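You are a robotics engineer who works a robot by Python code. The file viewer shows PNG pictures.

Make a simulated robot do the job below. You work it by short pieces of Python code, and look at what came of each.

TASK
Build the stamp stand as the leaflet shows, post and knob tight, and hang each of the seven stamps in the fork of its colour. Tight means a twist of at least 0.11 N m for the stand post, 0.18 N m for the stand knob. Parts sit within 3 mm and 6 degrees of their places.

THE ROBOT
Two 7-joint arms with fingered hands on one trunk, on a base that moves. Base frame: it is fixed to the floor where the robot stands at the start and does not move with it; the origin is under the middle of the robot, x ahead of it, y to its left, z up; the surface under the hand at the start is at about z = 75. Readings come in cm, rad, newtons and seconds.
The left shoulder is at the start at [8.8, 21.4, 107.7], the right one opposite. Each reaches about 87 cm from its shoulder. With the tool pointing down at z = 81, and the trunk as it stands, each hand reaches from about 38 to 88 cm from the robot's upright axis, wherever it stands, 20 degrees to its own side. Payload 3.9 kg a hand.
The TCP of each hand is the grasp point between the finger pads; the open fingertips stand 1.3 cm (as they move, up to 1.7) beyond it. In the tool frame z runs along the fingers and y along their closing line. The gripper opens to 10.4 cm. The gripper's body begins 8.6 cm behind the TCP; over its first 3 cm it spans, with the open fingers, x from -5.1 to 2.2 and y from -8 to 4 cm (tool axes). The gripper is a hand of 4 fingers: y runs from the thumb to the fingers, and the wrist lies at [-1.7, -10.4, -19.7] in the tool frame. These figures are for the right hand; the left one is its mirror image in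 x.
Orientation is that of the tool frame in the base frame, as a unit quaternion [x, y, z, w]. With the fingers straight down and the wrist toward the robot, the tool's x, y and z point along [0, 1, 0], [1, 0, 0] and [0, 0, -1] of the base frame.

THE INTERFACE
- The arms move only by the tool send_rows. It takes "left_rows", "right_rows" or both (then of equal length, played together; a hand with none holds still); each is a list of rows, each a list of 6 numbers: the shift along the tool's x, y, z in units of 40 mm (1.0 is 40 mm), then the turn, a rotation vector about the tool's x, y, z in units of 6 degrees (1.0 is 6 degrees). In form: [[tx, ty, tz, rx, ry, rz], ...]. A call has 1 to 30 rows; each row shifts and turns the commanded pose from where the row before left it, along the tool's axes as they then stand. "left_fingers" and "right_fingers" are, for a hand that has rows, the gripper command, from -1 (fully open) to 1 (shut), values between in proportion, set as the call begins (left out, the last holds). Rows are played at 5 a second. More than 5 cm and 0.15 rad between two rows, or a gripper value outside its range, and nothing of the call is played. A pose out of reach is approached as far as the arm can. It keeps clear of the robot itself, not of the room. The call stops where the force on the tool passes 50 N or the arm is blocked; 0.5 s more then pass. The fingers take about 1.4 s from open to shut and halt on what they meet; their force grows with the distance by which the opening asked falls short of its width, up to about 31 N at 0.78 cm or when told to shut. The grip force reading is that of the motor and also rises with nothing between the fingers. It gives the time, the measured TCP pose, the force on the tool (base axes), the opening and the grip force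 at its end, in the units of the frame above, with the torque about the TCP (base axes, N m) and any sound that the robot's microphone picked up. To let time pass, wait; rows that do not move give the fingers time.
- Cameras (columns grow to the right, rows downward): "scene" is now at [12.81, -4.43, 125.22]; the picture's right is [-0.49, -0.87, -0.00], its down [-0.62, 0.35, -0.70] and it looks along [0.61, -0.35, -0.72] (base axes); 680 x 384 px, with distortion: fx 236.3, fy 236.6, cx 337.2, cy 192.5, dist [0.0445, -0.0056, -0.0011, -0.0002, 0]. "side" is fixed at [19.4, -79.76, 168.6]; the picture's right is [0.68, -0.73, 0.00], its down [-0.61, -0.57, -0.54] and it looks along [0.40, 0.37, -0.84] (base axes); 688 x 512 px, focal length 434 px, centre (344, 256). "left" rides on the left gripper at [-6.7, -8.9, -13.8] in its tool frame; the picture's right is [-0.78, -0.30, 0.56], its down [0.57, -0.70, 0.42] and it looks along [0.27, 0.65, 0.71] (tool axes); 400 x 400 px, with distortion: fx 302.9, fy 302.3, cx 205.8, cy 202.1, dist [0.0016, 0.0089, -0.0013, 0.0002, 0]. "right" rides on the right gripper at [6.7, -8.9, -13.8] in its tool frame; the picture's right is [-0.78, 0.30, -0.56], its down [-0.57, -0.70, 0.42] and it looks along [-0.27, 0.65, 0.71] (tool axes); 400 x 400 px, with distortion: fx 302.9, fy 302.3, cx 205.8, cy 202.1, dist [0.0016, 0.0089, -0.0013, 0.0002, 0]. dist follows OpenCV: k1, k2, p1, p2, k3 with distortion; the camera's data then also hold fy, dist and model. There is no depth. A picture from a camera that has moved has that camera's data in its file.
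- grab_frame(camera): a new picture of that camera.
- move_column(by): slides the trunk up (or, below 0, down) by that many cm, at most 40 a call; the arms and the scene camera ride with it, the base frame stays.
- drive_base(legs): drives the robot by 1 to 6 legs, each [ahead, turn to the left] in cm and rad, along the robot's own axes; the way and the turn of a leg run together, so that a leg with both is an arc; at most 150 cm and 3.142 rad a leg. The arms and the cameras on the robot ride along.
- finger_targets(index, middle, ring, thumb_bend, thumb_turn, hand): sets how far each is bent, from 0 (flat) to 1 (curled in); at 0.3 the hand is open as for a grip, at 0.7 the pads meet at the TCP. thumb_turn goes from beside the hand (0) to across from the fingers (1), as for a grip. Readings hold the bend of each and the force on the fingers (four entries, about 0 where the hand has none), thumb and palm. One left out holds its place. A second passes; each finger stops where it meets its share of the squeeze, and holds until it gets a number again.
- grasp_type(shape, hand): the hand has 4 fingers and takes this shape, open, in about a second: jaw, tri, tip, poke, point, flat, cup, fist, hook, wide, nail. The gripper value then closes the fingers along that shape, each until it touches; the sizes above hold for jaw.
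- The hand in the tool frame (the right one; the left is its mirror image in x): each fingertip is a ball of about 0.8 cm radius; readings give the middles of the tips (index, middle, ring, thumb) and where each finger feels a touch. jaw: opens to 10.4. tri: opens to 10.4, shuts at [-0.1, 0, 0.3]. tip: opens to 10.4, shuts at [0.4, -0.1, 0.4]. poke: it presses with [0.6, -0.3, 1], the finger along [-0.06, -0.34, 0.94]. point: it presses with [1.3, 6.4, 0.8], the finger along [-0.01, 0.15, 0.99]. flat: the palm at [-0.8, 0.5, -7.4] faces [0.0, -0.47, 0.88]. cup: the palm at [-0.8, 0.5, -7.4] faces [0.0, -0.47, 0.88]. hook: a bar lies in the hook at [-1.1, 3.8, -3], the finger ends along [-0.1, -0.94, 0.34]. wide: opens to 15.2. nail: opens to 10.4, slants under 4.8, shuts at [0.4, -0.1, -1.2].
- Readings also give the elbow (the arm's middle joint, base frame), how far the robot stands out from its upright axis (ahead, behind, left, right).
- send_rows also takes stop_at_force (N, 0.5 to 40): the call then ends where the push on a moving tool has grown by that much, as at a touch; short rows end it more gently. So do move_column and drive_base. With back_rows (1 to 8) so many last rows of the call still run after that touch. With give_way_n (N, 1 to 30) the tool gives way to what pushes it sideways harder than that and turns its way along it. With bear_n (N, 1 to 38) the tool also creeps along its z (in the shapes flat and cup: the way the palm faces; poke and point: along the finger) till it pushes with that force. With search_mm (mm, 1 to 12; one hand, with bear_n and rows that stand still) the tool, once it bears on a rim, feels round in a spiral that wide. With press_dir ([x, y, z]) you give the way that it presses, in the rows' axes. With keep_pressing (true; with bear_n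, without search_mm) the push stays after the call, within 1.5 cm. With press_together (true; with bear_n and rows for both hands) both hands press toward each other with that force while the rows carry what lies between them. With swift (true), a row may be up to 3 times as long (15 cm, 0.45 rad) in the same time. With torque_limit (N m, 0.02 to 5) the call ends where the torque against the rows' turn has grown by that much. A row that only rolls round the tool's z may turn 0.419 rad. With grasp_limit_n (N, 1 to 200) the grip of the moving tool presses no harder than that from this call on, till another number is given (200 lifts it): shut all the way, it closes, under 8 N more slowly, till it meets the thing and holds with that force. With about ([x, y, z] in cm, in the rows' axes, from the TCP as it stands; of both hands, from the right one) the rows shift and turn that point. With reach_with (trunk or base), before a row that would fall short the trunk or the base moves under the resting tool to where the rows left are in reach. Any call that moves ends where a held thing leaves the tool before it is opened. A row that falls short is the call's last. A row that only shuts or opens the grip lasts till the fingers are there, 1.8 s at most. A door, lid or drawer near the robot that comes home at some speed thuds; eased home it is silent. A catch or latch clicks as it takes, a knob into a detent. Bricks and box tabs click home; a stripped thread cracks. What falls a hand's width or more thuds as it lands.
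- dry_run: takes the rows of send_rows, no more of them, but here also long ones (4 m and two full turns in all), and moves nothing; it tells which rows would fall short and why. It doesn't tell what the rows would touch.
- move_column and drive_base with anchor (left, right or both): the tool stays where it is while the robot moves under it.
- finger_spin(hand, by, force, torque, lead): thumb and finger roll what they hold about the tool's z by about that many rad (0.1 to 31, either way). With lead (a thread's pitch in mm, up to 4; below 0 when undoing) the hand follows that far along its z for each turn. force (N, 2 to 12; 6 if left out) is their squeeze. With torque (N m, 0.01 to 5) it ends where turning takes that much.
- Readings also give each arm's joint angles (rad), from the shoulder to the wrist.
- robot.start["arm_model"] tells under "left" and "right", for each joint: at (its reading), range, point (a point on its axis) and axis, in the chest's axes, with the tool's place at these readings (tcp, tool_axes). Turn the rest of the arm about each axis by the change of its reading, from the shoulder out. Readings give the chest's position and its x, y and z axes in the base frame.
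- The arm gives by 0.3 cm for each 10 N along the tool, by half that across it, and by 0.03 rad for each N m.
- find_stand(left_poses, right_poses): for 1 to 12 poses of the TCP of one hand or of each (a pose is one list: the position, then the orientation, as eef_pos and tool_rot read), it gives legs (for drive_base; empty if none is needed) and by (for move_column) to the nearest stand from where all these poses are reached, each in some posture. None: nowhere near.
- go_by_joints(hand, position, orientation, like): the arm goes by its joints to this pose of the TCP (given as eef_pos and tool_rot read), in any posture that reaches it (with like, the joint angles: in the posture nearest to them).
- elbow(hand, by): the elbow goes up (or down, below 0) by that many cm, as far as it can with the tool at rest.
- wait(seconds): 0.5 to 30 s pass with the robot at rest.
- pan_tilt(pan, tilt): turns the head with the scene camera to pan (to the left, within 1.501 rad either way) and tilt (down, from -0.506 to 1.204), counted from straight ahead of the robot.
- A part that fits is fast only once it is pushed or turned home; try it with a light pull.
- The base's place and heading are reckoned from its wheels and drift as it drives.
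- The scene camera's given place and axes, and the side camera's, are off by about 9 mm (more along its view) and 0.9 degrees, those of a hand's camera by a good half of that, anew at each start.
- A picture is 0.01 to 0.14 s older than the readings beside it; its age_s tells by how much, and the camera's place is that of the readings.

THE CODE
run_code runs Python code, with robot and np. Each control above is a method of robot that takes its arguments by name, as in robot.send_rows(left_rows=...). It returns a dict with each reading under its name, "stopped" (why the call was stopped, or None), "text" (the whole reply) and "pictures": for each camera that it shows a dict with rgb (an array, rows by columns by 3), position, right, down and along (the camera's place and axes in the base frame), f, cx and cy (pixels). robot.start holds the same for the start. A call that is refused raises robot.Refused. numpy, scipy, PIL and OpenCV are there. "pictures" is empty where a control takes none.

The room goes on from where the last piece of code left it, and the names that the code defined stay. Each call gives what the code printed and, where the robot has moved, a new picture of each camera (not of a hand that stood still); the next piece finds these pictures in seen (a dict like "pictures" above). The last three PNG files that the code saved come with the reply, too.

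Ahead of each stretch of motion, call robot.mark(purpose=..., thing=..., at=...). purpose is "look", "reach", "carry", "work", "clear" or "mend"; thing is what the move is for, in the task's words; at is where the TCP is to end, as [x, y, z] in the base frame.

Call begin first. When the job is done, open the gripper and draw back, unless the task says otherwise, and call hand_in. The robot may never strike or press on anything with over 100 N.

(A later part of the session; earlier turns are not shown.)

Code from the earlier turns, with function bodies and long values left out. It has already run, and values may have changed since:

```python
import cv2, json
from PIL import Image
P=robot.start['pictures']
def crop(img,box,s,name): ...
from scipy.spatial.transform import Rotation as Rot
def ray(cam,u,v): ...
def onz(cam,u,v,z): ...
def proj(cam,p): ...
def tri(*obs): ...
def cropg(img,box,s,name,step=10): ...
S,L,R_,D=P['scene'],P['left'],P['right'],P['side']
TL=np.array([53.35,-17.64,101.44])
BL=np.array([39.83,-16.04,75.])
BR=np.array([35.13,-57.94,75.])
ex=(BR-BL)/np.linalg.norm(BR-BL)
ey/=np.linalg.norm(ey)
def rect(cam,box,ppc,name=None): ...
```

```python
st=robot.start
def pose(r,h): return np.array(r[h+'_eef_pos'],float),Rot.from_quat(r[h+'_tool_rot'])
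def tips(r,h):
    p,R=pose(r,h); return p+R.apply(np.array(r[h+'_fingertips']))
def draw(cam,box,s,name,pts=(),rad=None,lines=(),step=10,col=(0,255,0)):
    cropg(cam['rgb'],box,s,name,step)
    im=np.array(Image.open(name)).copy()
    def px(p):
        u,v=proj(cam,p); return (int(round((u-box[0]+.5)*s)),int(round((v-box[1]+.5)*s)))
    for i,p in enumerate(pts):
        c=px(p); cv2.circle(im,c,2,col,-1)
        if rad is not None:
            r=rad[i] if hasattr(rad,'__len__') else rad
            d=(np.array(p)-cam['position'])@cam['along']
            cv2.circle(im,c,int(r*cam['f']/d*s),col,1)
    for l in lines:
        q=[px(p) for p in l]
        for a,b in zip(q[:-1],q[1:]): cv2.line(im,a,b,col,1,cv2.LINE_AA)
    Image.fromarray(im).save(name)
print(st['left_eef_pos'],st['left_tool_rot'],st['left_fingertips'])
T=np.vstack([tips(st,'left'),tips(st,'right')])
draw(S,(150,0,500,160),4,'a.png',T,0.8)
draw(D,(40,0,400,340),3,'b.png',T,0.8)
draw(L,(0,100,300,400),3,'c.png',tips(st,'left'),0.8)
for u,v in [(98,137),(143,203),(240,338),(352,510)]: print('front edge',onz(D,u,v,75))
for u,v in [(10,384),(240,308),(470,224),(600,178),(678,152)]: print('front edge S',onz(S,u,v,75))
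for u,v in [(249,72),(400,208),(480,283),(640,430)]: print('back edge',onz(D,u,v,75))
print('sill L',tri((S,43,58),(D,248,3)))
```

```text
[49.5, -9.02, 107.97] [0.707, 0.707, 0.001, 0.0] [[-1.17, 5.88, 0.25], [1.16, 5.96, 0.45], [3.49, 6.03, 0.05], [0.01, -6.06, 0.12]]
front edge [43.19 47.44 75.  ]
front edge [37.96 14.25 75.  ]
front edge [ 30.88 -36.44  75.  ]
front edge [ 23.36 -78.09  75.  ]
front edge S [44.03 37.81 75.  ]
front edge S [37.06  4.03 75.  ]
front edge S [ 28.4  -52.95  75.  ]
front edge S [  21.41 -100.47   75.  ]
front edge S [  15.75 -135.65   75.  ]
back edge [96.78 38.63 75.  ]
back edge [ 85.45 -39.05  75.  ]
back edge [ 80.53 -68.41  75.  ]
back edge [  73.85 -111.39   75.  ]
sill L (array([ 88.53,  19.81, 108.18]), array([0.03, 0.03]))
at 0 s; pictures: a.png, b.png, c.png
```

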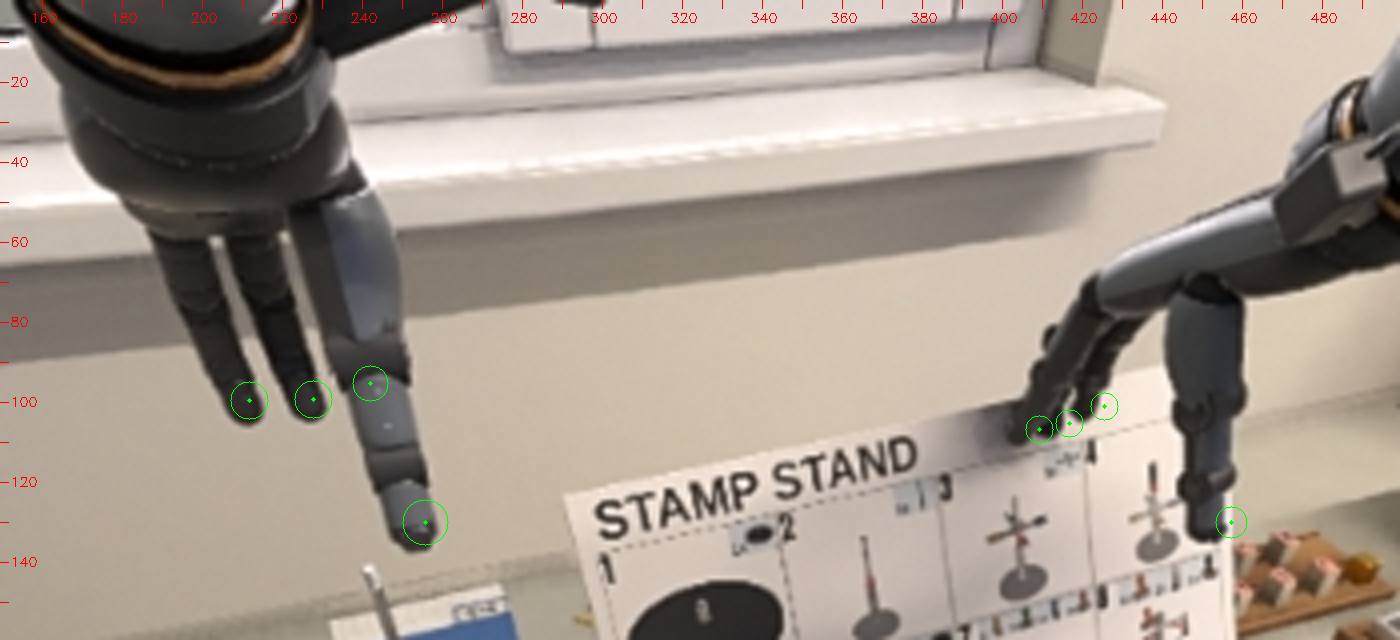

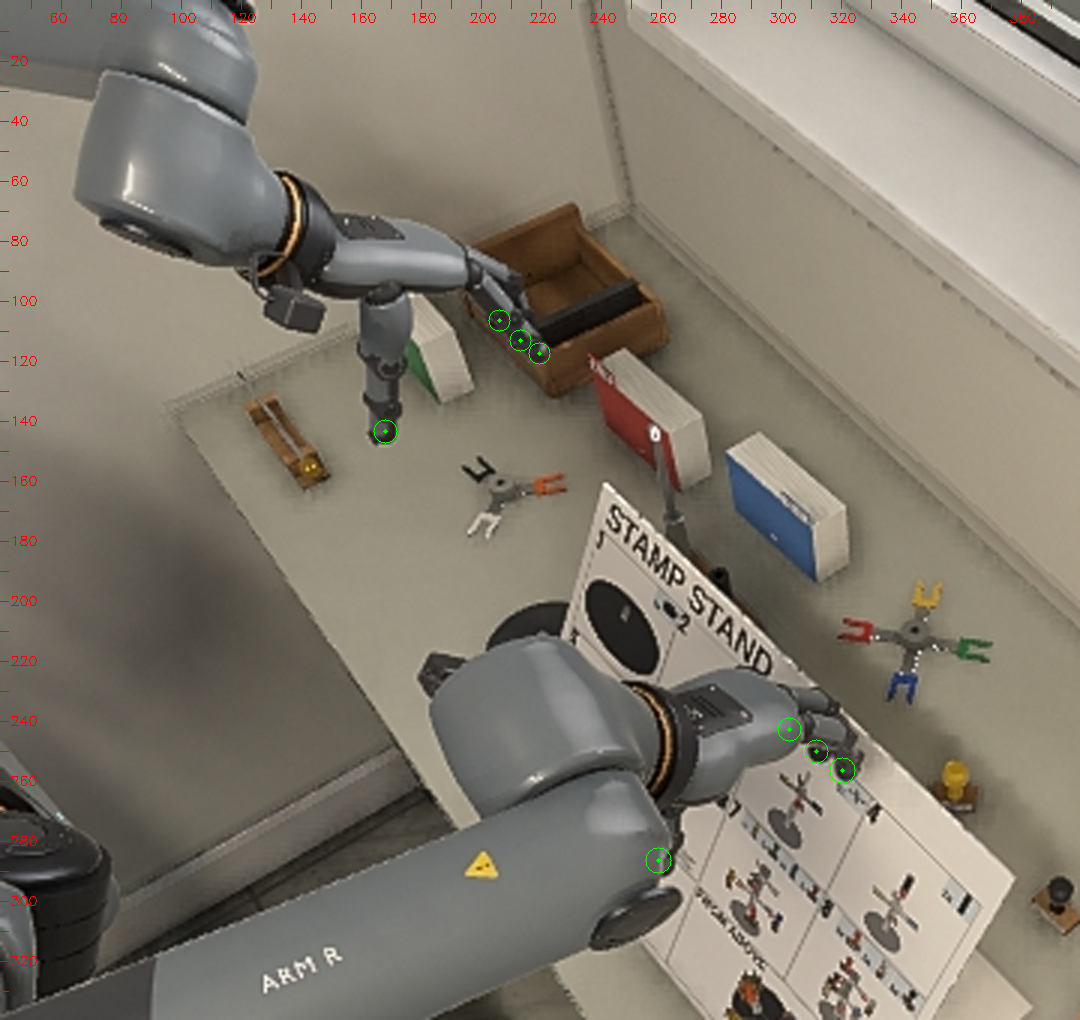

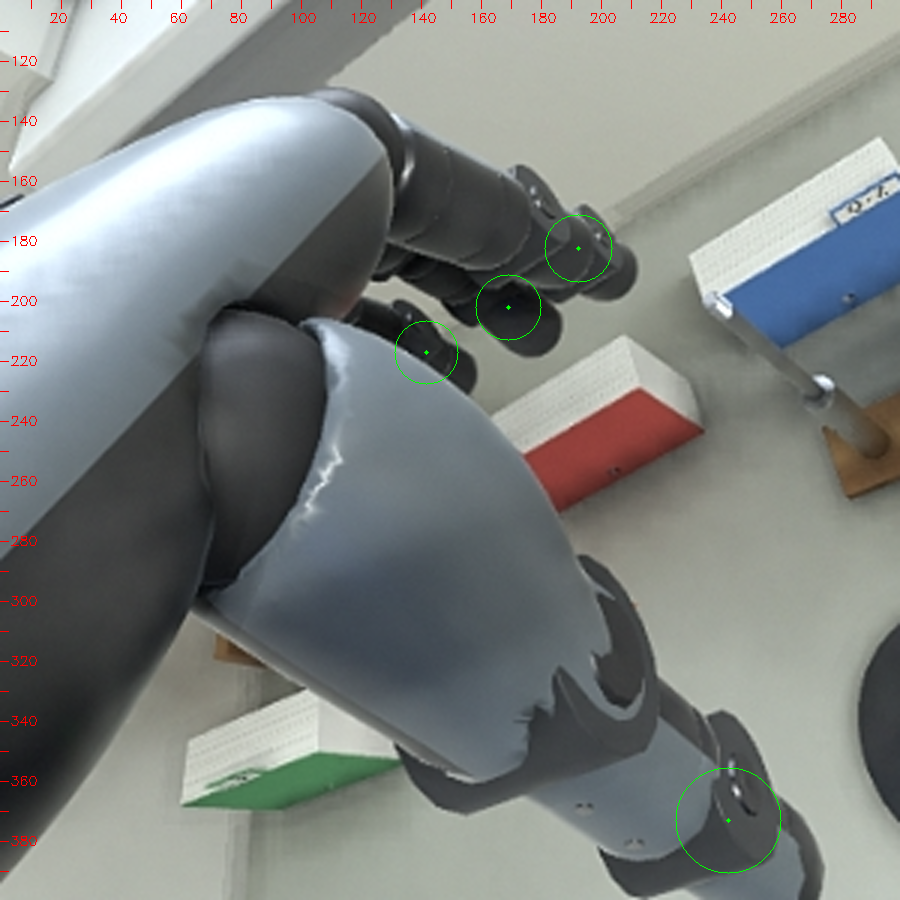

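```python
AM=st['arm_model']
def fk(h,q,chest=np.zeros(3),Rc=np.eye(3)):
    m=AM[h]; R=np.eye(3); t=np.zeros(3); pts=[];axs=[];Ts=[]
    for i in range(7):
        p=R@np.array(m['point'][i])+t; a=R@np.array(m['axis'][i]); a/=np.linalg.norm(a)
        pts.append(p);axs.append(a)
        Ri=Rot.from_rotvec(a*(q[i]-m['at'][i])).as_matrix()
        R=Ri@R; t=Ri@(t-p)+p; Ts.append((Rc@R,Rc@t+chest))
    tcp=R@np.array(m['tcp'])+t; Rt=R@np.array(m['tool_axes']).T
    return Rc@tcp+chest,Rc@Rt,np.array(pts)@Rc.T+chest,np.array(axs)@Rc.T,Ts
ch=np.array(st['chest position'])
for h in ['left','right']:
    tcp,Rt,pts,axs,_=fk(h,st[h+'_joint angles'],ch); print(h,tcp,'\n',pts, '\n tool frame', (pts-tcp)@Rt)
pl=fk('left',st['left_joint angles'],ch);pr=fk('right',st['right_joint angles'],ch)
draw(D,(0,0,400,512),2,'a.png',list(pl[2][3:])+list(pr[2][3:]),4.0,lines=[list(pl[2][3:])+[pl[0]],list(pr[2][3:])+[pr[0]]])
draw(S,(0,0,680,384),2,'b.png',list(pl[2][5:])+list(pr[2][4:]),4.0)
# base disc outline
for u,v in [(286,338),(373,352),(325,299),(336,391)]: print(onz(L,u,v,76))
for u,v in [(243.5,240),(289.5,232),(270,217),(262,255.5)]: print(onz(S,u,v,75.5))
for u,v in [(98,490),(160,480),(215,430),(225,385),(180,345),(75,465)]: print('robot base',onz(D,u,v,15))
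```

```text
left [ 49.47  -9.03 107.95] 
 [[  7.07  15.28 104.79]
 [  8.83  21.31 107.76]
 [ 15.57  23.59 112.71]
 [ 32.04  26.04 124.61]
 [ 37.32  16.58 127.84]
 [ 39.04  -7.34 127.61]
 [ 42.35  -7.34 123.21]] 
 tool frame [[ 24.33 -42.38   3.16]
 [ 30.36 -40.62   0.19]
 [ 32.64 -33.88  -4.77]
 [ 35.06 -17.42 -16.68]
 [ 25.6  -12.14 -19.91]
 [  1.68 -10.44 -19.66]
 [  1.68  -7.13 -15.26]]
right [ 42.11 -43.66 101.53] 
 [[  7.07 -15.43 104.79]
 [  8.57 -22.19 105.42]
 [  4.53 -27.47 110.98]
 [ -2.4  -41.39 124.29]
 [  7.89 -46.09 124.19]
 [ 31.67 -45.32 121.19]
 [ 34.97 -45.32 116.79]] 
 tool frame [[ 28.19 -35.07  -3.25]
 [ 21.43 -33.56  -3.88]
 [ 16.15 -37.6   -9.44]
 [  2.22 -44.51 -22.75]
 [ -2.47 -34.22 -22.65]
 [ -1.68 -10.44 -19.66]
 [ -1.67  -7.14 -15.26]]
[51.56 -1.9  76.  ]
[ 45.64 -11.15  76.  ]
[53.62 -9.53 76.  ]
[43.66 -4.8  76.  ]
[52.2  -0.51 75.5 ]
[ 48.83 -11.07  75.5 ]
[55.89 -8.36 75.5 ]
[45.85 -3.15 75.5 ]
robot base [-24.35 -15.48  15.  ]
robot base [ -9.52 -27.24  15.  ]
robot base [ 11.6  -27.96  15.  ]
robot base [ 23.33 -18.5   15.  ]
robot base [21.22  5.46 15.  ]
robot base [-25.72  -3.66  15.  ]
at 0 s; pictures: a.png, b.png
```

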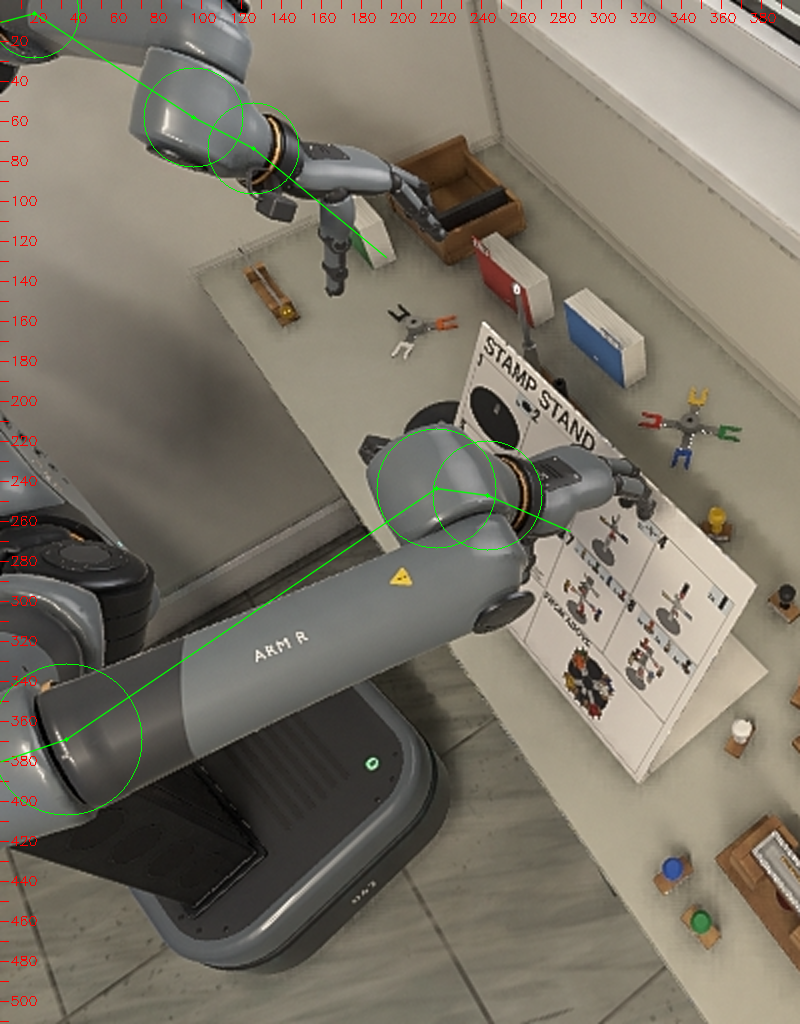

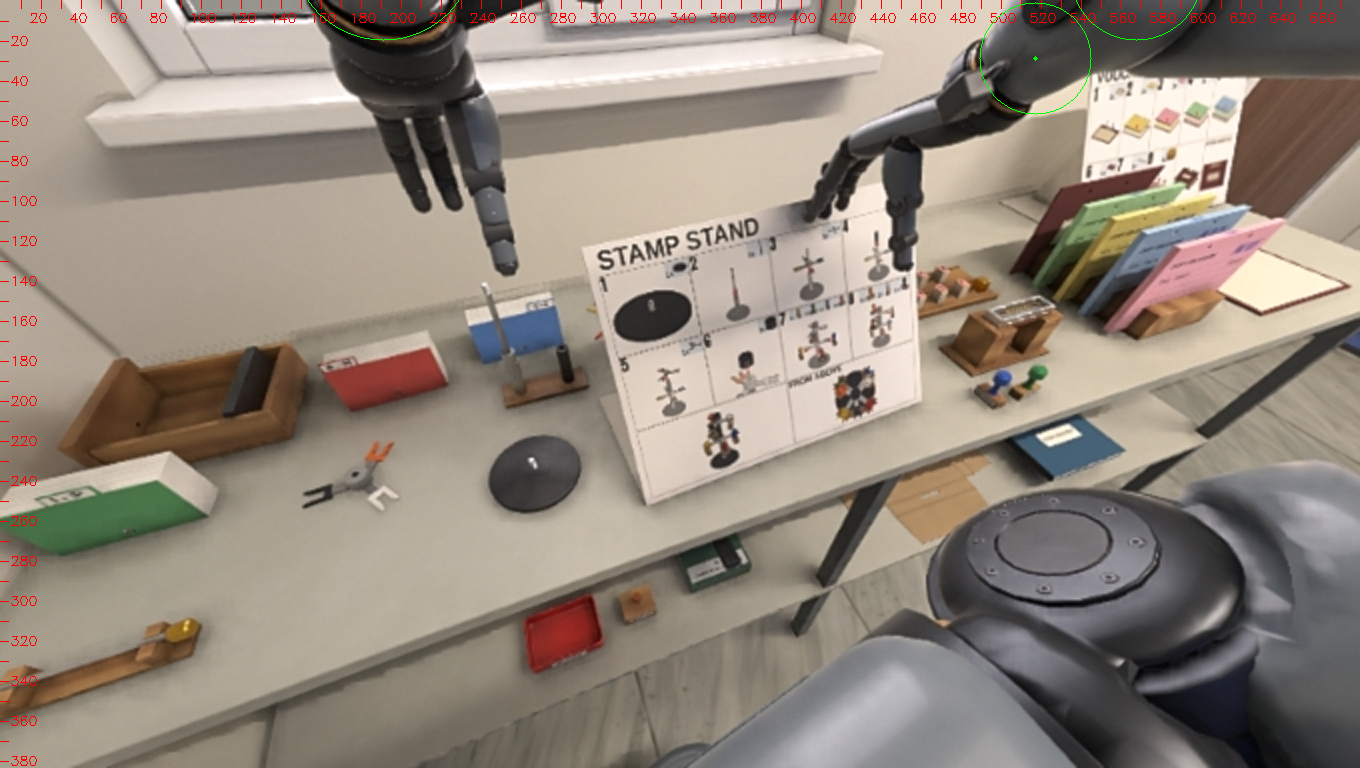

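```python
from scipy.optimize import least_squares
QL={h:np.array(AM[h]['range']) for h in AM}
R0=np.array([[0,1,0],[1,0,0],[0,0,-1.]]).T
def RZ(a): return Rot.from_euler('z',a,degrees=True).as_matrix()
def Rtool(yaw=0,ty=0,tx=0):
    # yaw about base z; then tilt about tool y (ty), then tool x (tx), degrees
    return RZ(yaw)@R0@Rot.from_euler('y',ty,degrees=True).as_matrix()@Rot.from_euler('x',tx,degrees=True).as_matrix()
def rod(a,t):
    K=np.array([[0,-a[2],a[1]],[a[2],0,-a[0]],[-a[1],a[0],0]]); return np.eye(3)+np.sin(t)*K+(1-np.cos(t))*K@K
AMn={h:(np.array(AM[h]['point']),np.array(AM[h]['axis'])/np.linalg.norm(AM[h]['axis'],axis=1)[:,None],np.array(AM[h]['at']),np.array(AM[h]['tcp']),Rot.from_matrix(np.array(AM[h]['tool_axes']).T).as_matrix()) for h in AM}
def fk(h,q,chest=np.zeros(3),Rc=np.eye(3)):
    P0,A0,at,tcp0,Rt0=AMn[h]; R=np.eye(3); t=np.zeros(3); pts=np.zeros((7,3));axs=np.zeros((7,3))
    for i in range(7):
        p=R@P0[i]+t; a=R@A0[i]; pts[i]=p;axs[i]=a
        Ri=rod(a,q[i]-at[i]); R=Ri@R; t=Ri@(t-p)+p
    return Rc@(R@tcp0+t)+chest,Rc@R@Rt0,pts@Rc.T+chest,axs@Rc.T
def rv(R):
    c=np.clip((np.trace(R)-1)/2,-1,1);t=np.arccos(c); v=np.array([R[2,1]-R[1,2],R[0,2]-R[2,0],R[1,0]-R[0,1]])
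    s=np.linalg.norm(v)
    return v/s*t if s>1e-9 else np.zeros(3)
def ik(h,p,R,q0,chest,Rc,it=60,m=0.03):
    q=np.array(q0,float); lo,hi=QL[h][:,0]+m,QL[h][:,1]-m
    for k in range(it):
        t,Rt,pts,axs=fk(h,q,chest,Rc)
        e=np.r_[p-t,20*rv(R@Rt.T)]; n=np.linalg.norm(e)
        if n<0.02: return q,n
        J=np.vstack([np.cross(axs,t-pts).T,20*axs.T])
        if n>10: e*=10/n
        dq=J.T@np.linalg.solve(J@J.T+2*np.eye(6),e)
        bad=((q<=lo)&(dq<0))|((q>=hi)&(dq>0))
        if bad.any():
            J[:,bad]=0; dq=J.T@np.linalg.solve(J@J.T+2*np.eye(6),e)
        q=np.clip(q+dq,lo,hi)
    return q,n
def caps(a,b,ra,rb,n):
    s=np.linspace(0,1,n)[:,None]; return np.c_[np.array(a)*(1-s)+np.array(b)*s,ra*(1-s)+rb*s]
def arm_spheres(h,q,chest,Rc):
    t,Rt,pts,axs=fk(h,q,chest,Rc); sg=1 if h=='left' else -1
    fe=pts[5]+sg*6*axs[5]
    return np.vstack([caps(pts[2],pts[3],5.5,5.5,4),caps(pts[3],pts[4],5.5,4.5,3),caps(pts[4],fe,4.2,3.8,8),caps(fe,pts[5],3.8,4.6,2),caps(pts[5],pts[6],4.6,4.0,2)])
def hand_local(h,w=2.0):
    y=w/2+.8; S_=[]
    for x0,x1 in [(1.1,.7),(-1.1,-1.1),(-3.4,-3.0)]:
        S_+=[caps((x0,2.3,-8),(x0,3.3+y*.3,-3.8),1.1,1,4),caps((x0,3.3+y*.3,-3.8),(x1,y,.4),1,.8,5)]
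        S_+=[caps((x0,1.3,-9),(x0*.7-.4,-3,-12.5),1.7,2.0,4)]
    S_+=[caps((.3,-4.2,-10),(0,-3.5-y*.3,-4.5),1.8,1.3,4),caps((0,-3.5-y*.3,-4.5),(0,-y,.3),1.2,.8,5),[[6.9,-9.6,-14.8,2.6],[-1.7,-5.5,-13,3.8]]]
    S_=np.vstack(S_)
    if h=='left': S_[:,0]*=-1
    return S_
def hand_spheres(h,p,R,w=2.0):
    s=hand_local(h,w); return np.c_[s[:,:3]@R.T+p,s[:,3]]
def dbox(X,c,Rb,hs):
    q=np.abs((X-c)@Rb)-hs; return np.linalg.norm(np.maximum(q,0),axis=1)+np.minimum(q.max(1),0)
RT=RZ(-8.5); ez=np.cross(ex,ey)
ENV={'leaf':(TL+ex*21.1+ey*14.85,np.c_[ex,ey,ez],np.array([21.2,15,.3])),
 'wall':(np.array([85.5,-39,100])+RT[:,0]*10,RT,np.array([10,200,100.])),
 'lwall':(np.array([43.2,47,100])+RT[:,1]*10,RT,np.array([200,10,100.])),
 'sill':(np.array([82,-25,106.5])+RT[:,0]*5,RT,np.array([5.5,50,2.])),
 'table':(np.array([30.9,-36.4,73.5])+RT[:,0]*27,RT,np.array([27,150,1.5]))}
def clear(sp,env=None,skip=()):
    env=env or ENV
    return min(((dbox(sp[:,:3],*b)-sp[:,3]).min(),k) for k,b in env.items() if k not in skip)
rng=np.random.default_rng(0)
SEED={'left':[np.array(st['left_joint angles'])],'right':[np.array(st['right_joint angles'])]}
def sols(h,p,R,chest,Rc,n=12):
    out=[]
    for k in range(n):
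        q0=SEED[h][0] if k==0 else rng.uniform(QL[h][:,0],QL[h][:,1])
        q,e=ik(h,np.array(p,float),R,q0,chest,Rc,40)
        if e<0.1: out.append((clear(arm_spheres(h,q,chest,Rc)),q))
    out.sort(key=lambda a:-a[0][0]); return out
import time; t0=time.time()
items={'sp4':(72.6,-29.6,76.5),'knob':(67.3,-70.8,76.5),'red':(72.9,-55.5,79.5),'yel':(63,-43.5,79.5),'blk':(60.8,-56.5,79.5)}
for (bx,by,bz) in [(0,0,105),(0,0,112),(3,-30,115)]:
    for n,p in items.items():
        for h in (['left','right'] if n in('sp4',) else ['right']):
            best=[]
            for yaw in (-60,-30,0,30,60):
              for tx in (-15,0,15):
                R=Rtool(yaw,0,tx); hc=clear(hand_spheres(h,p,R),skip=('table',))
                if hc[0]<1: continue
                s=sols(h,p,R,np.array([bx,by,bz]),np.eye(3),3)
                if s: best.append((round(min(s[0][0][0],hc[0]),1),yaw,tx))
            print(bx,by,bz,n,h,sorted(best)[::-1][:5])
print(time.time()-t0)
```

```text
0 0 105 sp4 left []
0 0 105 sp4 right [(np.float64(-0.5), -60, 0), (np.float64(-2.9), 30, -15), (np.float64(-3.2), -60, 15), (np.float64(-3.5), 30, 15), (np.float64(-3.6), -30, 0)]
0 0 105 knob right [(np.float64(-1.1), -30, -15), (np.float64(-3.3), -60, -15)]
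0 0 105 red right [(np.float64(-1.6), -60, 0), (np.float64(-2.5), -30, 0), (np.float64(-3.2), 0, -15), (np.float64(-3.4), -60, -15)]
0 0 105 yel right [(np.float64(0.2), -30, 15), (np.float64(-2.3), 60, 15), (np.float64(-2.6), -60, 15), (np.float64(-2.9), 30, 15), (np.float64(-3.1), 0, 15)]
0 0 105 blk right [(np.float64(-0.1), -60, 15), (np.float64(-0.8), 0, 15), (np.float64(-2.1), 30, 15), (np.float64(-2.2), -60, -15), (np.float64(-2.5), 0, 0)]
0 0 112 sp4 left []
0 0 112 sp4 right [(np.float64(0.9), -30, 0), (np.float64(0.4), 0, 15), (np.float64(-0.0), -30, -15), (np.float64(-3.2), 30, -15), (np.float64(-3.2), 0, 0)]
0 0 112 knob right []
0 0 112 red right [(np.float64(-0.6), 0, -15), (np.float64(-3.5), -60, -15), (np.float64(-4.1), -30, -15)]
0 0 112 yel right [(np.float64(2.4), 60, 0), (np.float64(1.1), -30, 15), (np.float64(1.0), -60, 15), (np.float64(0.5), 30, 15), (np.float64(-0.9), -60, -15)]
0 0 112 blk right [(np.float64(-0.5), -60, 15), (np.float64(-0.6), -30, 15), (np.float64(-2.3), 0, 15), (np.float64(-2.5), 0, 0), (np.float64(-3.0), 30, 15)]
3 -30 115 sp4 left [(np.float64(3.1), -60, 0), (np.float64(2.9), -60, -15), (np.float64(2.1), 30, 0), (np.float64(2.1), -30, -15), (np.float64(1.5), -30, 15)]
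3 -30 115 sp4 right [(np.float64(4.0), 60, -15), (np.float64(1.7), 30, -15), (np.float64(1.1), 60, 0), (np.float64(-0.2), -30, -15), (np.float64(-2.8), 0, 0)]
3 -30 115 knob right [(np.float64(9.0), 0, -15), (np.float64(8.1), 60, -15), (np.float64(8.1), 30, -15), (np.float64(8.0), 0, 0), (np.float64(7.7), 60, 0)]
3 -30 115 red right [(np.float64(6.5), -60, -15), (np.float64(4.9), 60, -15), (np.float64(4.8), 30, -15), (np.float64(4.6), -30, 0), (np.float64(4.4), -60, 0)]
3 -30 115 yel right [(np.float64(2.5), 60, -15), (np.float64(1.1), 60, 0), (np.float64(-2.0), 60, 15), (np.float64(-3.7), 0, 0), (np.float64(-3.7), -30, 0)]
3 -30 115 blk right [(np.float64(3.9), 60, -15), (np.float64(2.4), 30, 15), (np.float64(2.3), 60, 15), (np.float64(2.0), 60, 0), (np.float64(-2.5), 0, 0)]
16.24270462989807
at 0 s; pictures: none, as the robot has not moved
```

```python
print('leg foot',onz(S,399,317,0))
for z in (20,25,30,35,40): print(z,onz(S,411,292,z),onz(S,602,217,z), onz(S,290,335,z))
print('leg top',onz(S,440,241,72))
cropg(S['rgb'],(230,200,520,384),4,'a.png')
cropg(D['rgb'],(40,300,380,512),4,'b.png')
```

```text
leg foot [ 30.91 -49.19   0.  ]
20 [ 33.2  -53.18  20.  ] [  14.63 -170.83   20.  ] [43.98 -1.08 20.  ]
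25 [ 32.23 -50.86  25.  ] [  14.54 -162.92   25.  ] [42.49 -1.24 25.  ]
30 [ 31.26 -48.55  30.  ] [  14.45 -155.01   30.  ] [41.01 -1.4  30.  ]
35 [ 30.29 -46.23  35.  ] [  14.37 -147.11   35.  ] [39.53 -1.56 35.  ]
40 [ 29.32 -43.91  40.  ] [  14.28 -139.2    40.  ] [38.05 -1.72 40.  ]
leg top [ 29.39 -44.62  72.  ]
at 0 s; pictures: a.png, b.png
```

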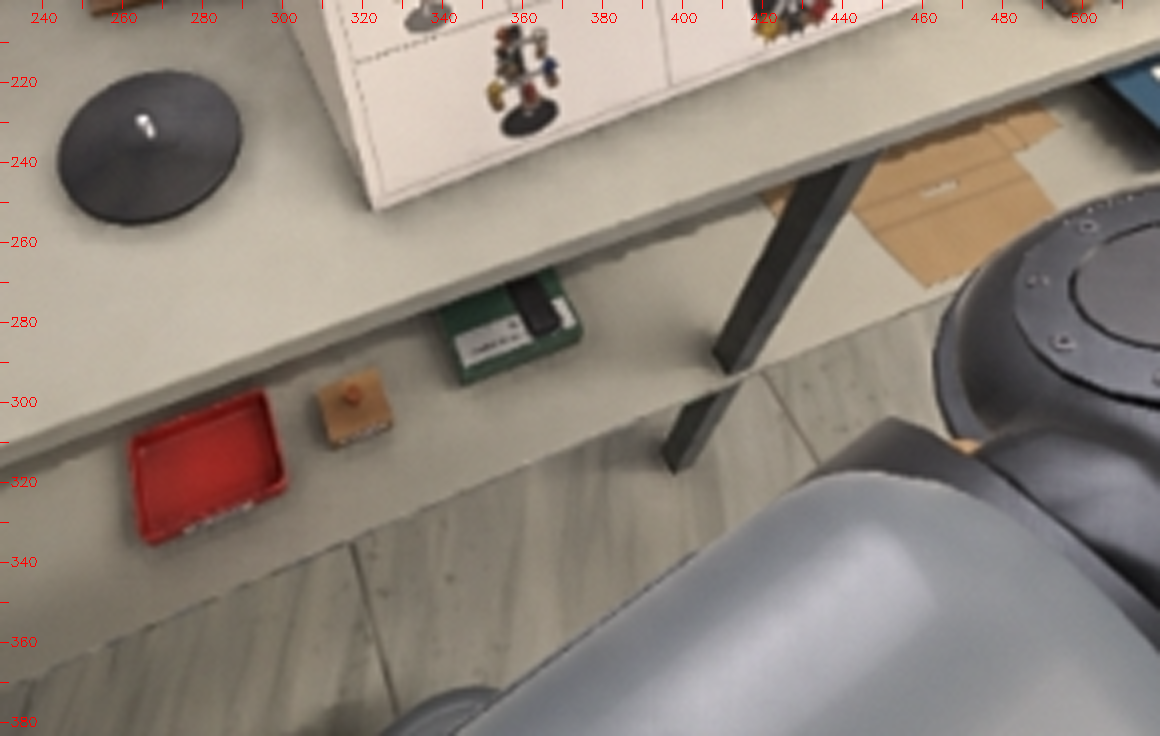

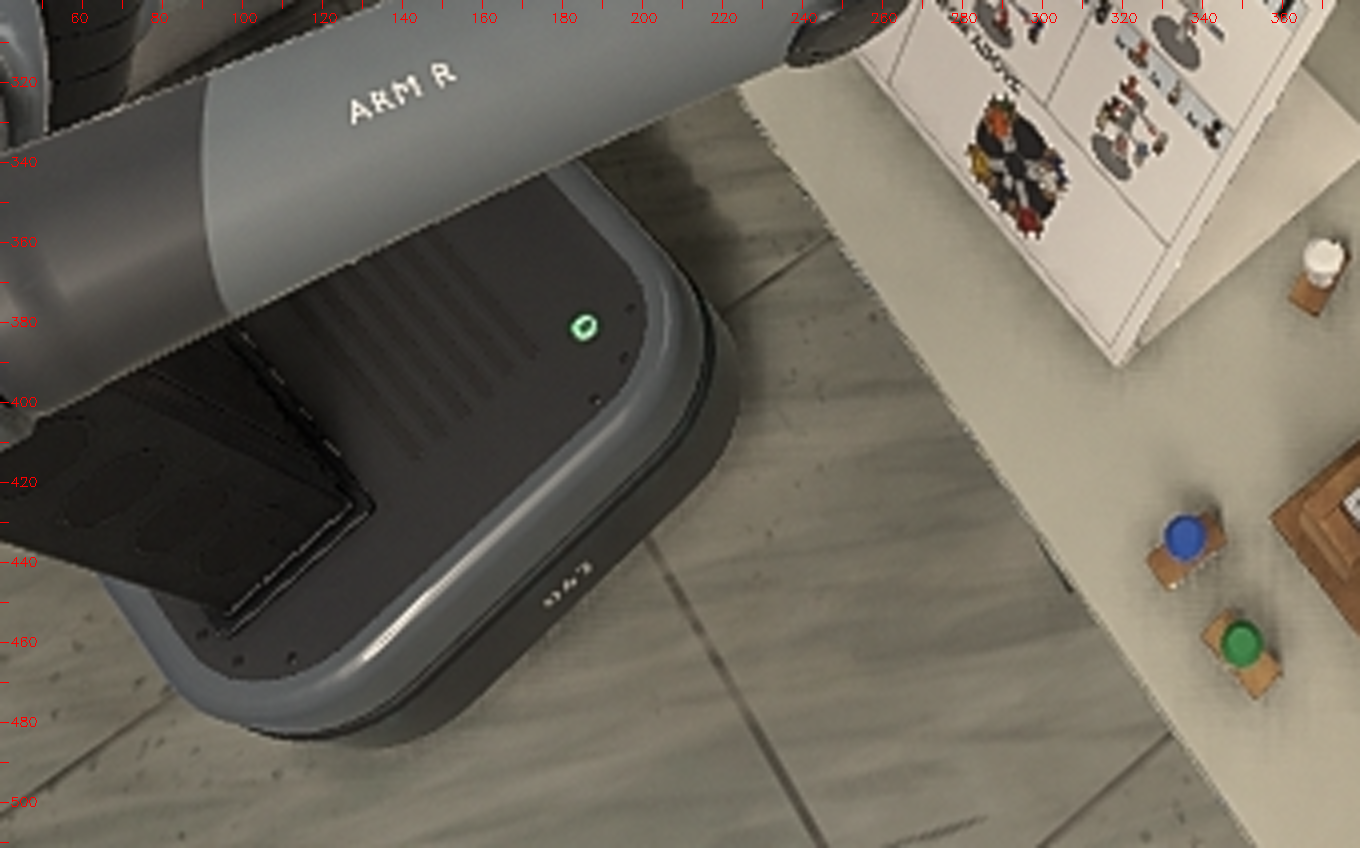

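```python
from scipy.interpolate import PchipInterpolator, CubicSpline
LAST=dict(st); FR={}; LOG=[]
for k in P: FR[k+'0']=dict(P[k],name=k,rd={a:b for a,b in st.items() if a not in('pictures','arm_model')},epoch=0)
EPOCH=0
def upd(r):
    global LAST
    LAST={**LAST,**{a:b for a,b in r.items() if a!='pictures'}}; LOG.append({a:b for a,b in r.items() if a!='pictures'}); return r
def cur(h): return np.array(LAST[h+'_eef_pos'],float),Rot.from_quat(LAST[h+'_tool_rot']).as_matrix()
def snap(tag,cams=('scene','side','left','right')):
    for c in cams:
        r=robot.grab_frame(camera=c)
        pic=r['pictures'][c] if 'pictures' in r else r
        FR[c+tag]=dict(pic,name=c,rd=dict(LAST),epoch=EPOCH)
def path(p0,Ra,wps,v=3.0,w=0.11,ease=True):
    ps=np.array([p0]+[np.array(a,float) for a,b in wps]); Rs=[Ra]
    for a,b in wps: Rs.append(Rs[-1] if b is None else b)
    ang=np.array([np.linalg.norm(Rot.from_matrix(b@a.T).as_rotvec()) for a,b in zip(Rs[:-1],Rs[1:])])
    d=np.maximum(np.maximum(np.linalg.norm(np.diff(ps,axis=0),axis=1)/v,ang/w),1e-3); s=np.r_[0,np.cumsum(d)]
    f=PchipInterpolator(s,ps) if len(s)>2 else (lambda t: ps[0]+np.outer(np.atleast_1d(t)/s[-1],ps[1]-ps[0]))
    def Rf(t):
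        i=min(np.searchsorted(s,t,'right')-1,len(d)-1); a=(t-s[i])/d[i]
        return Rot.from_rotvec(a*Rot.from_matrix(Rs[i+1]@Rs[i].T).as_rotvec()).as_matrix()@Rs[i]
    n=max(1,int(np.ceil(s[-1]-1e-6)))
    while True:
        wt=np.ones(n+2) if (ease and n>=3) else np.ones(n)
        if ease and n>=3: wt[0]=wt[-1]=.33; wt[1]=wt[-2]=.7
        t=np.cumsum(wt)/wt.sum()*s[-1]
        pp=f(t); RR=[Rf(x) for x in t]
        if np.linalg.norm(np.diff(np.vstack([p0,pp]),axis=0),axis=1).max()<4.8: break
        n+=1
    return list(zip(pp,RR))
def torows(p0,Ra,poses):
    rows=[];p,R=p0,Ra
    for a,b in poses:
        rows.append([float(x) for x in np.r_[R.T@(a-p)/4,Rot.from_matrix(R.T@b).as_rotvec()/np.radians(6)]]); p,R=a,b
    return rows
def plan(h,wps,**k):
    p,R=cur(h); return torows(p,R,path(p,R,wps,**k))
def rep(h,r=None):
    r=r or LAST
    p,R=cur(h); y=R[:,1]
    print(h,'t',r['time'],'pos',p,'z',np.round(R[:,2],3).tolist(),'yaw %.1f'%np.degrees(np.arctan2(y[1],y[0])),'F',r[h+'_ft_force'],'T',r[h+'_wrist_torque'],'w',r[h+'_grip_width'],'gf',r[h+'_grip_force'],'stop',r.get('stopped'))
    print('   tips',r[h+'_fingertips'],'ff',r[h+'_finger forces'],'q',r[h+'_joint angles'],'chest',r['chest position'])
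def go(h,wps,fingers=None,v=3.0,w=0.11,ease=True,quiet=False,extra=0,**k):
    rows=plan(h,wps,v=v,w=w,ease=ease)+[[0.]*6]*extra
    while rows:
        kw={h+'_rows':rows[:30]}; rows=rows[30:]
        if fingers is not None: kw[h+'_fingers']=fingers
        r=upd(robot.send_rows(**kw,**k))
        if r['stopped']: break
    if not quiet: rep(h)
    return r
def chestRT(): return np.array(LAST['chest position']),np.array(LAST['chest axes']).T
def simpath(h,wps,q=None,start=None,wopen=3,show=True,chest=None,**k):
    p,R=start or cur(h); q=np.array(LAST[h+'_joint angles']) if q is None else q; c,Rc=chest or chestRT(); out=[]
    for a,b in path(p,R,wps,**k):
        q,e=ik(h,a,b,q,c,Rc); out.append((a,e,clear(arm_spheres(h,q,c,Rc)),clear(hand_spheres(h,a,b,wopen),skip=('table',)),q))
    if show: print('max ik err %.2f'%max(o[1] for o in out),'arm',min(o[2] for o in out),'hand',min(o[3] for o in out),'q end',q)
    return out
wps=[((63.3,-8.8,99),Rtool(-45)),((63.3,-8.8,91),None)]
o=simpath('left',wps+[((63.3,-8.8,96),None),((49,-6.5,96),None)])
r=robot.dry_run(left_rows=plan('left',wps)); print(r)
r=robot.grab_frame(camera='left'); print(r.keys())
```

```text
max ik err 1.14 arm (np.float64(7.631828436686899), 'lwall') hand (np.float64(6.065721354012722), 'leaf') q end [ 1.6   0.93 -1.18  1.79 -1.63  1.1  -2.65]
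{'stopped': None, 'text': 'left hand would fall short: row 8, 9 (row 8: joint 7 at its end (1 is at the shoulder); short by 0.4 cm and 0.017 rad; another posture of the arm reaches the last pose; with reach_with the robot looks for a place from which the rows are in reach)\nleft fingertips at the last pose, as now bent (base frame): [[66.5, -13.7, 90.6], [68.2, -12.1, 90.5], [69.9, -10.4, 90.9], [59.0, -4.4, 90.8]]', 'left hand would fall short': 'row 8, 9 (row 8: joint 7 at its end (1 is at the shoulder); short by 0.4 cm and 0.017 rad; another posture of the arm reaches the last pose; with reach_with the robot looks for a place from which the rows are in reach)', 'left fingertips at the last pose, as now bent (base frame)': [[66.5, -13.7, 90.6], [68.2, -12.1, 90.5], [69.9, -10.4, 90.9], [59.0, -4.4, 90.8]], 'pictures': {}}
dict_keys(['stopped', 'text', 'taken', 'pictures'])
at 0 s; pictures: scene, side
```

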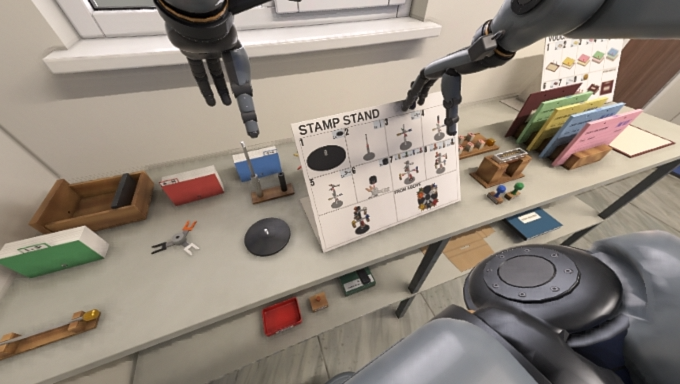

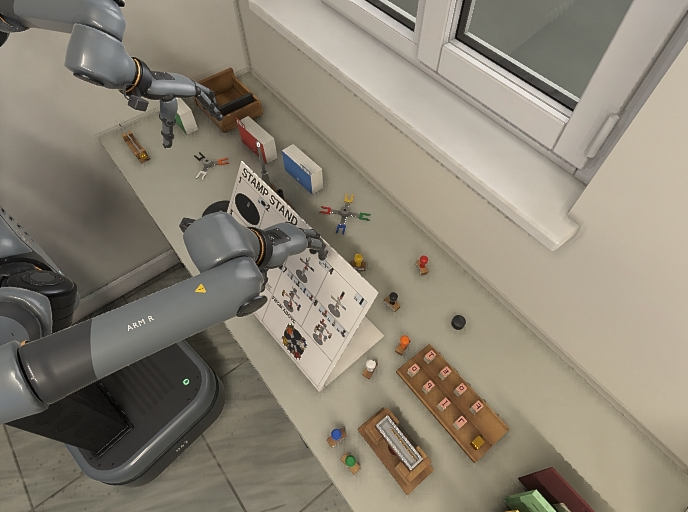

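```python
for yaw in (-15,-25,-35):
    wps=[((63.3,-8.8,99),Rtool(yaw)),((63.3,-8.8,91),None),((63.3,-8.8,96),None),((49,-6.5,96),None),((49,-6.5,91),None)]
    o=simpath('left',wps); print(np.array([x[4] for x in o])[:,6].min())
    print(yaw,robot.dry_run(left_rows=plan('left',wps))['text'])
```

```text
max ik err 0.01 arm (np.float64(9.701762410489025), 'leaf') hand (np.float64(3.9321268702052588), 'leaf') q end [ 1.85  0.84 -1.48  1.86 -1.83  1.17 -1.88]
-2.37152225664504
-15 every row is in reach
left fingertips at the last pose, as now bent (base frame): [[54.3, -9.1, 90.6], [55.0, -6.9, 90.5], [55.6, -4.6, 90.9], [43.1, -4.9, 90.8]]
max ik err 0.01 arm (np.float64(9.935742207789602), 'lwall') hand (np.float64(5.5210851873992475), 'leaf') q end [ 1.78  0.88 -1.44  1.86 -1.81  1.08 -2.09]
-2.5894292055481474
-25 every row is in reach
left fingertips at the last pose, as now bent (base frame): [[53.8, -10.0, 90.6], [54.8, -7.9, 90.5], [55.8, -5.8, 90.9], [43.5, -3.9, 90.8]]
max ik err 0.01 arm (np.float64(8.650588855114776), 'lwall') hand (np.float64(6.500808318151635), 'leaf') q end [ 1.71  0.92 -1.39  1.85 -1.75  1.01 -2.33]
-2.8288525182802564
-35 every row is in reach
left fingertips at the last pose, as now bent (base frame): [[53.1, -10.8, 90.6], [54.5, -8.9, 90.5], [55.8, -7.0, 90.9], [44.0, -3.0, 90.8]]
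at 0 s; pictures: scene, side
```

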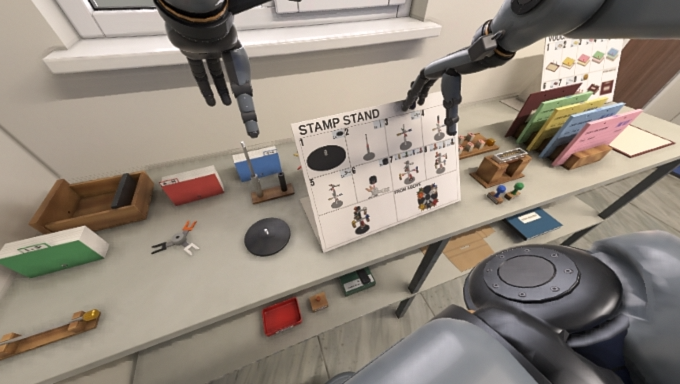

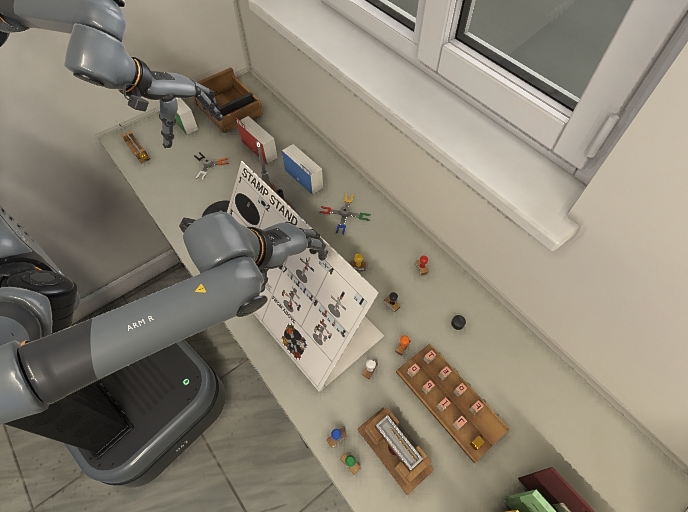

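```python
robot.mark(purpose='reach',thing='stand post',at=[63.3,-8.6,91])
r=upd(robot.grasp_type(shape='tip',hand='left')); rep('left')
snap('0b',('scene','side','left'))
go('left',[((56,-7.5,100.5),Rtool(-25))],fingers=0.15)
snap('1',('scene','side','left'))
T=tips(LAST,'left')
draw(FR['left1'],(0,0,400,400),3,'a.png',T,.8)
draw(FR['side1'],(120,50,320,220),5,'b.png',T,.8)
draw(FR['scene1'],(160,20,330,270),4,'c.png',T,.8)
```

```text
left t 0.9 pos [ 49.49  -9.02 107.97] z [0.001, 0.001, -1.0] yaw -0.0 F [-0.2, -0.3, -0.8] T [0.01, -0.01, -0.01] w 9.81 gf 0.1 stop None
   tips [[-1.22, 5.89, 0.29], [1.16, -0.43, -4.18], [2.95, -0.81, -4.83], [0.01, -6.06, 0.12]] ff [0.0, 0.1, 0.1, 0.1, 0.0, 0.0] q [2.112, 0.733, -1.354, 1.525, -1.58, 1.518, -1.881] chest [0.08, -0.09, 104.78]
left t 2.5 pos [ 56.09  -7.31 100.29] z [-0.003, 0.001, -1.0] yaw -25.2 F [0.1, -0.6, -0.6] T [0.01, 0.0, 0.01] w 4.21 gf 0.1 stop None
   tips [[-0.93, 2.89, 0.36], [1.07, -0.42, -4.58], [3.02, -0.7, -5.36], [-0.01, -3.01, 0.2]] ff [0.0, 0.0, 0.1, 0.1, 0.0, 0.1] q [1.843, 0.808, -1.346, 1.508, -1.611, 1.169, -2.412] chest [0.09, -0.08, 104.78]
at 3 s; pictures: scene, left, side, a.png, b.png, c.png
```

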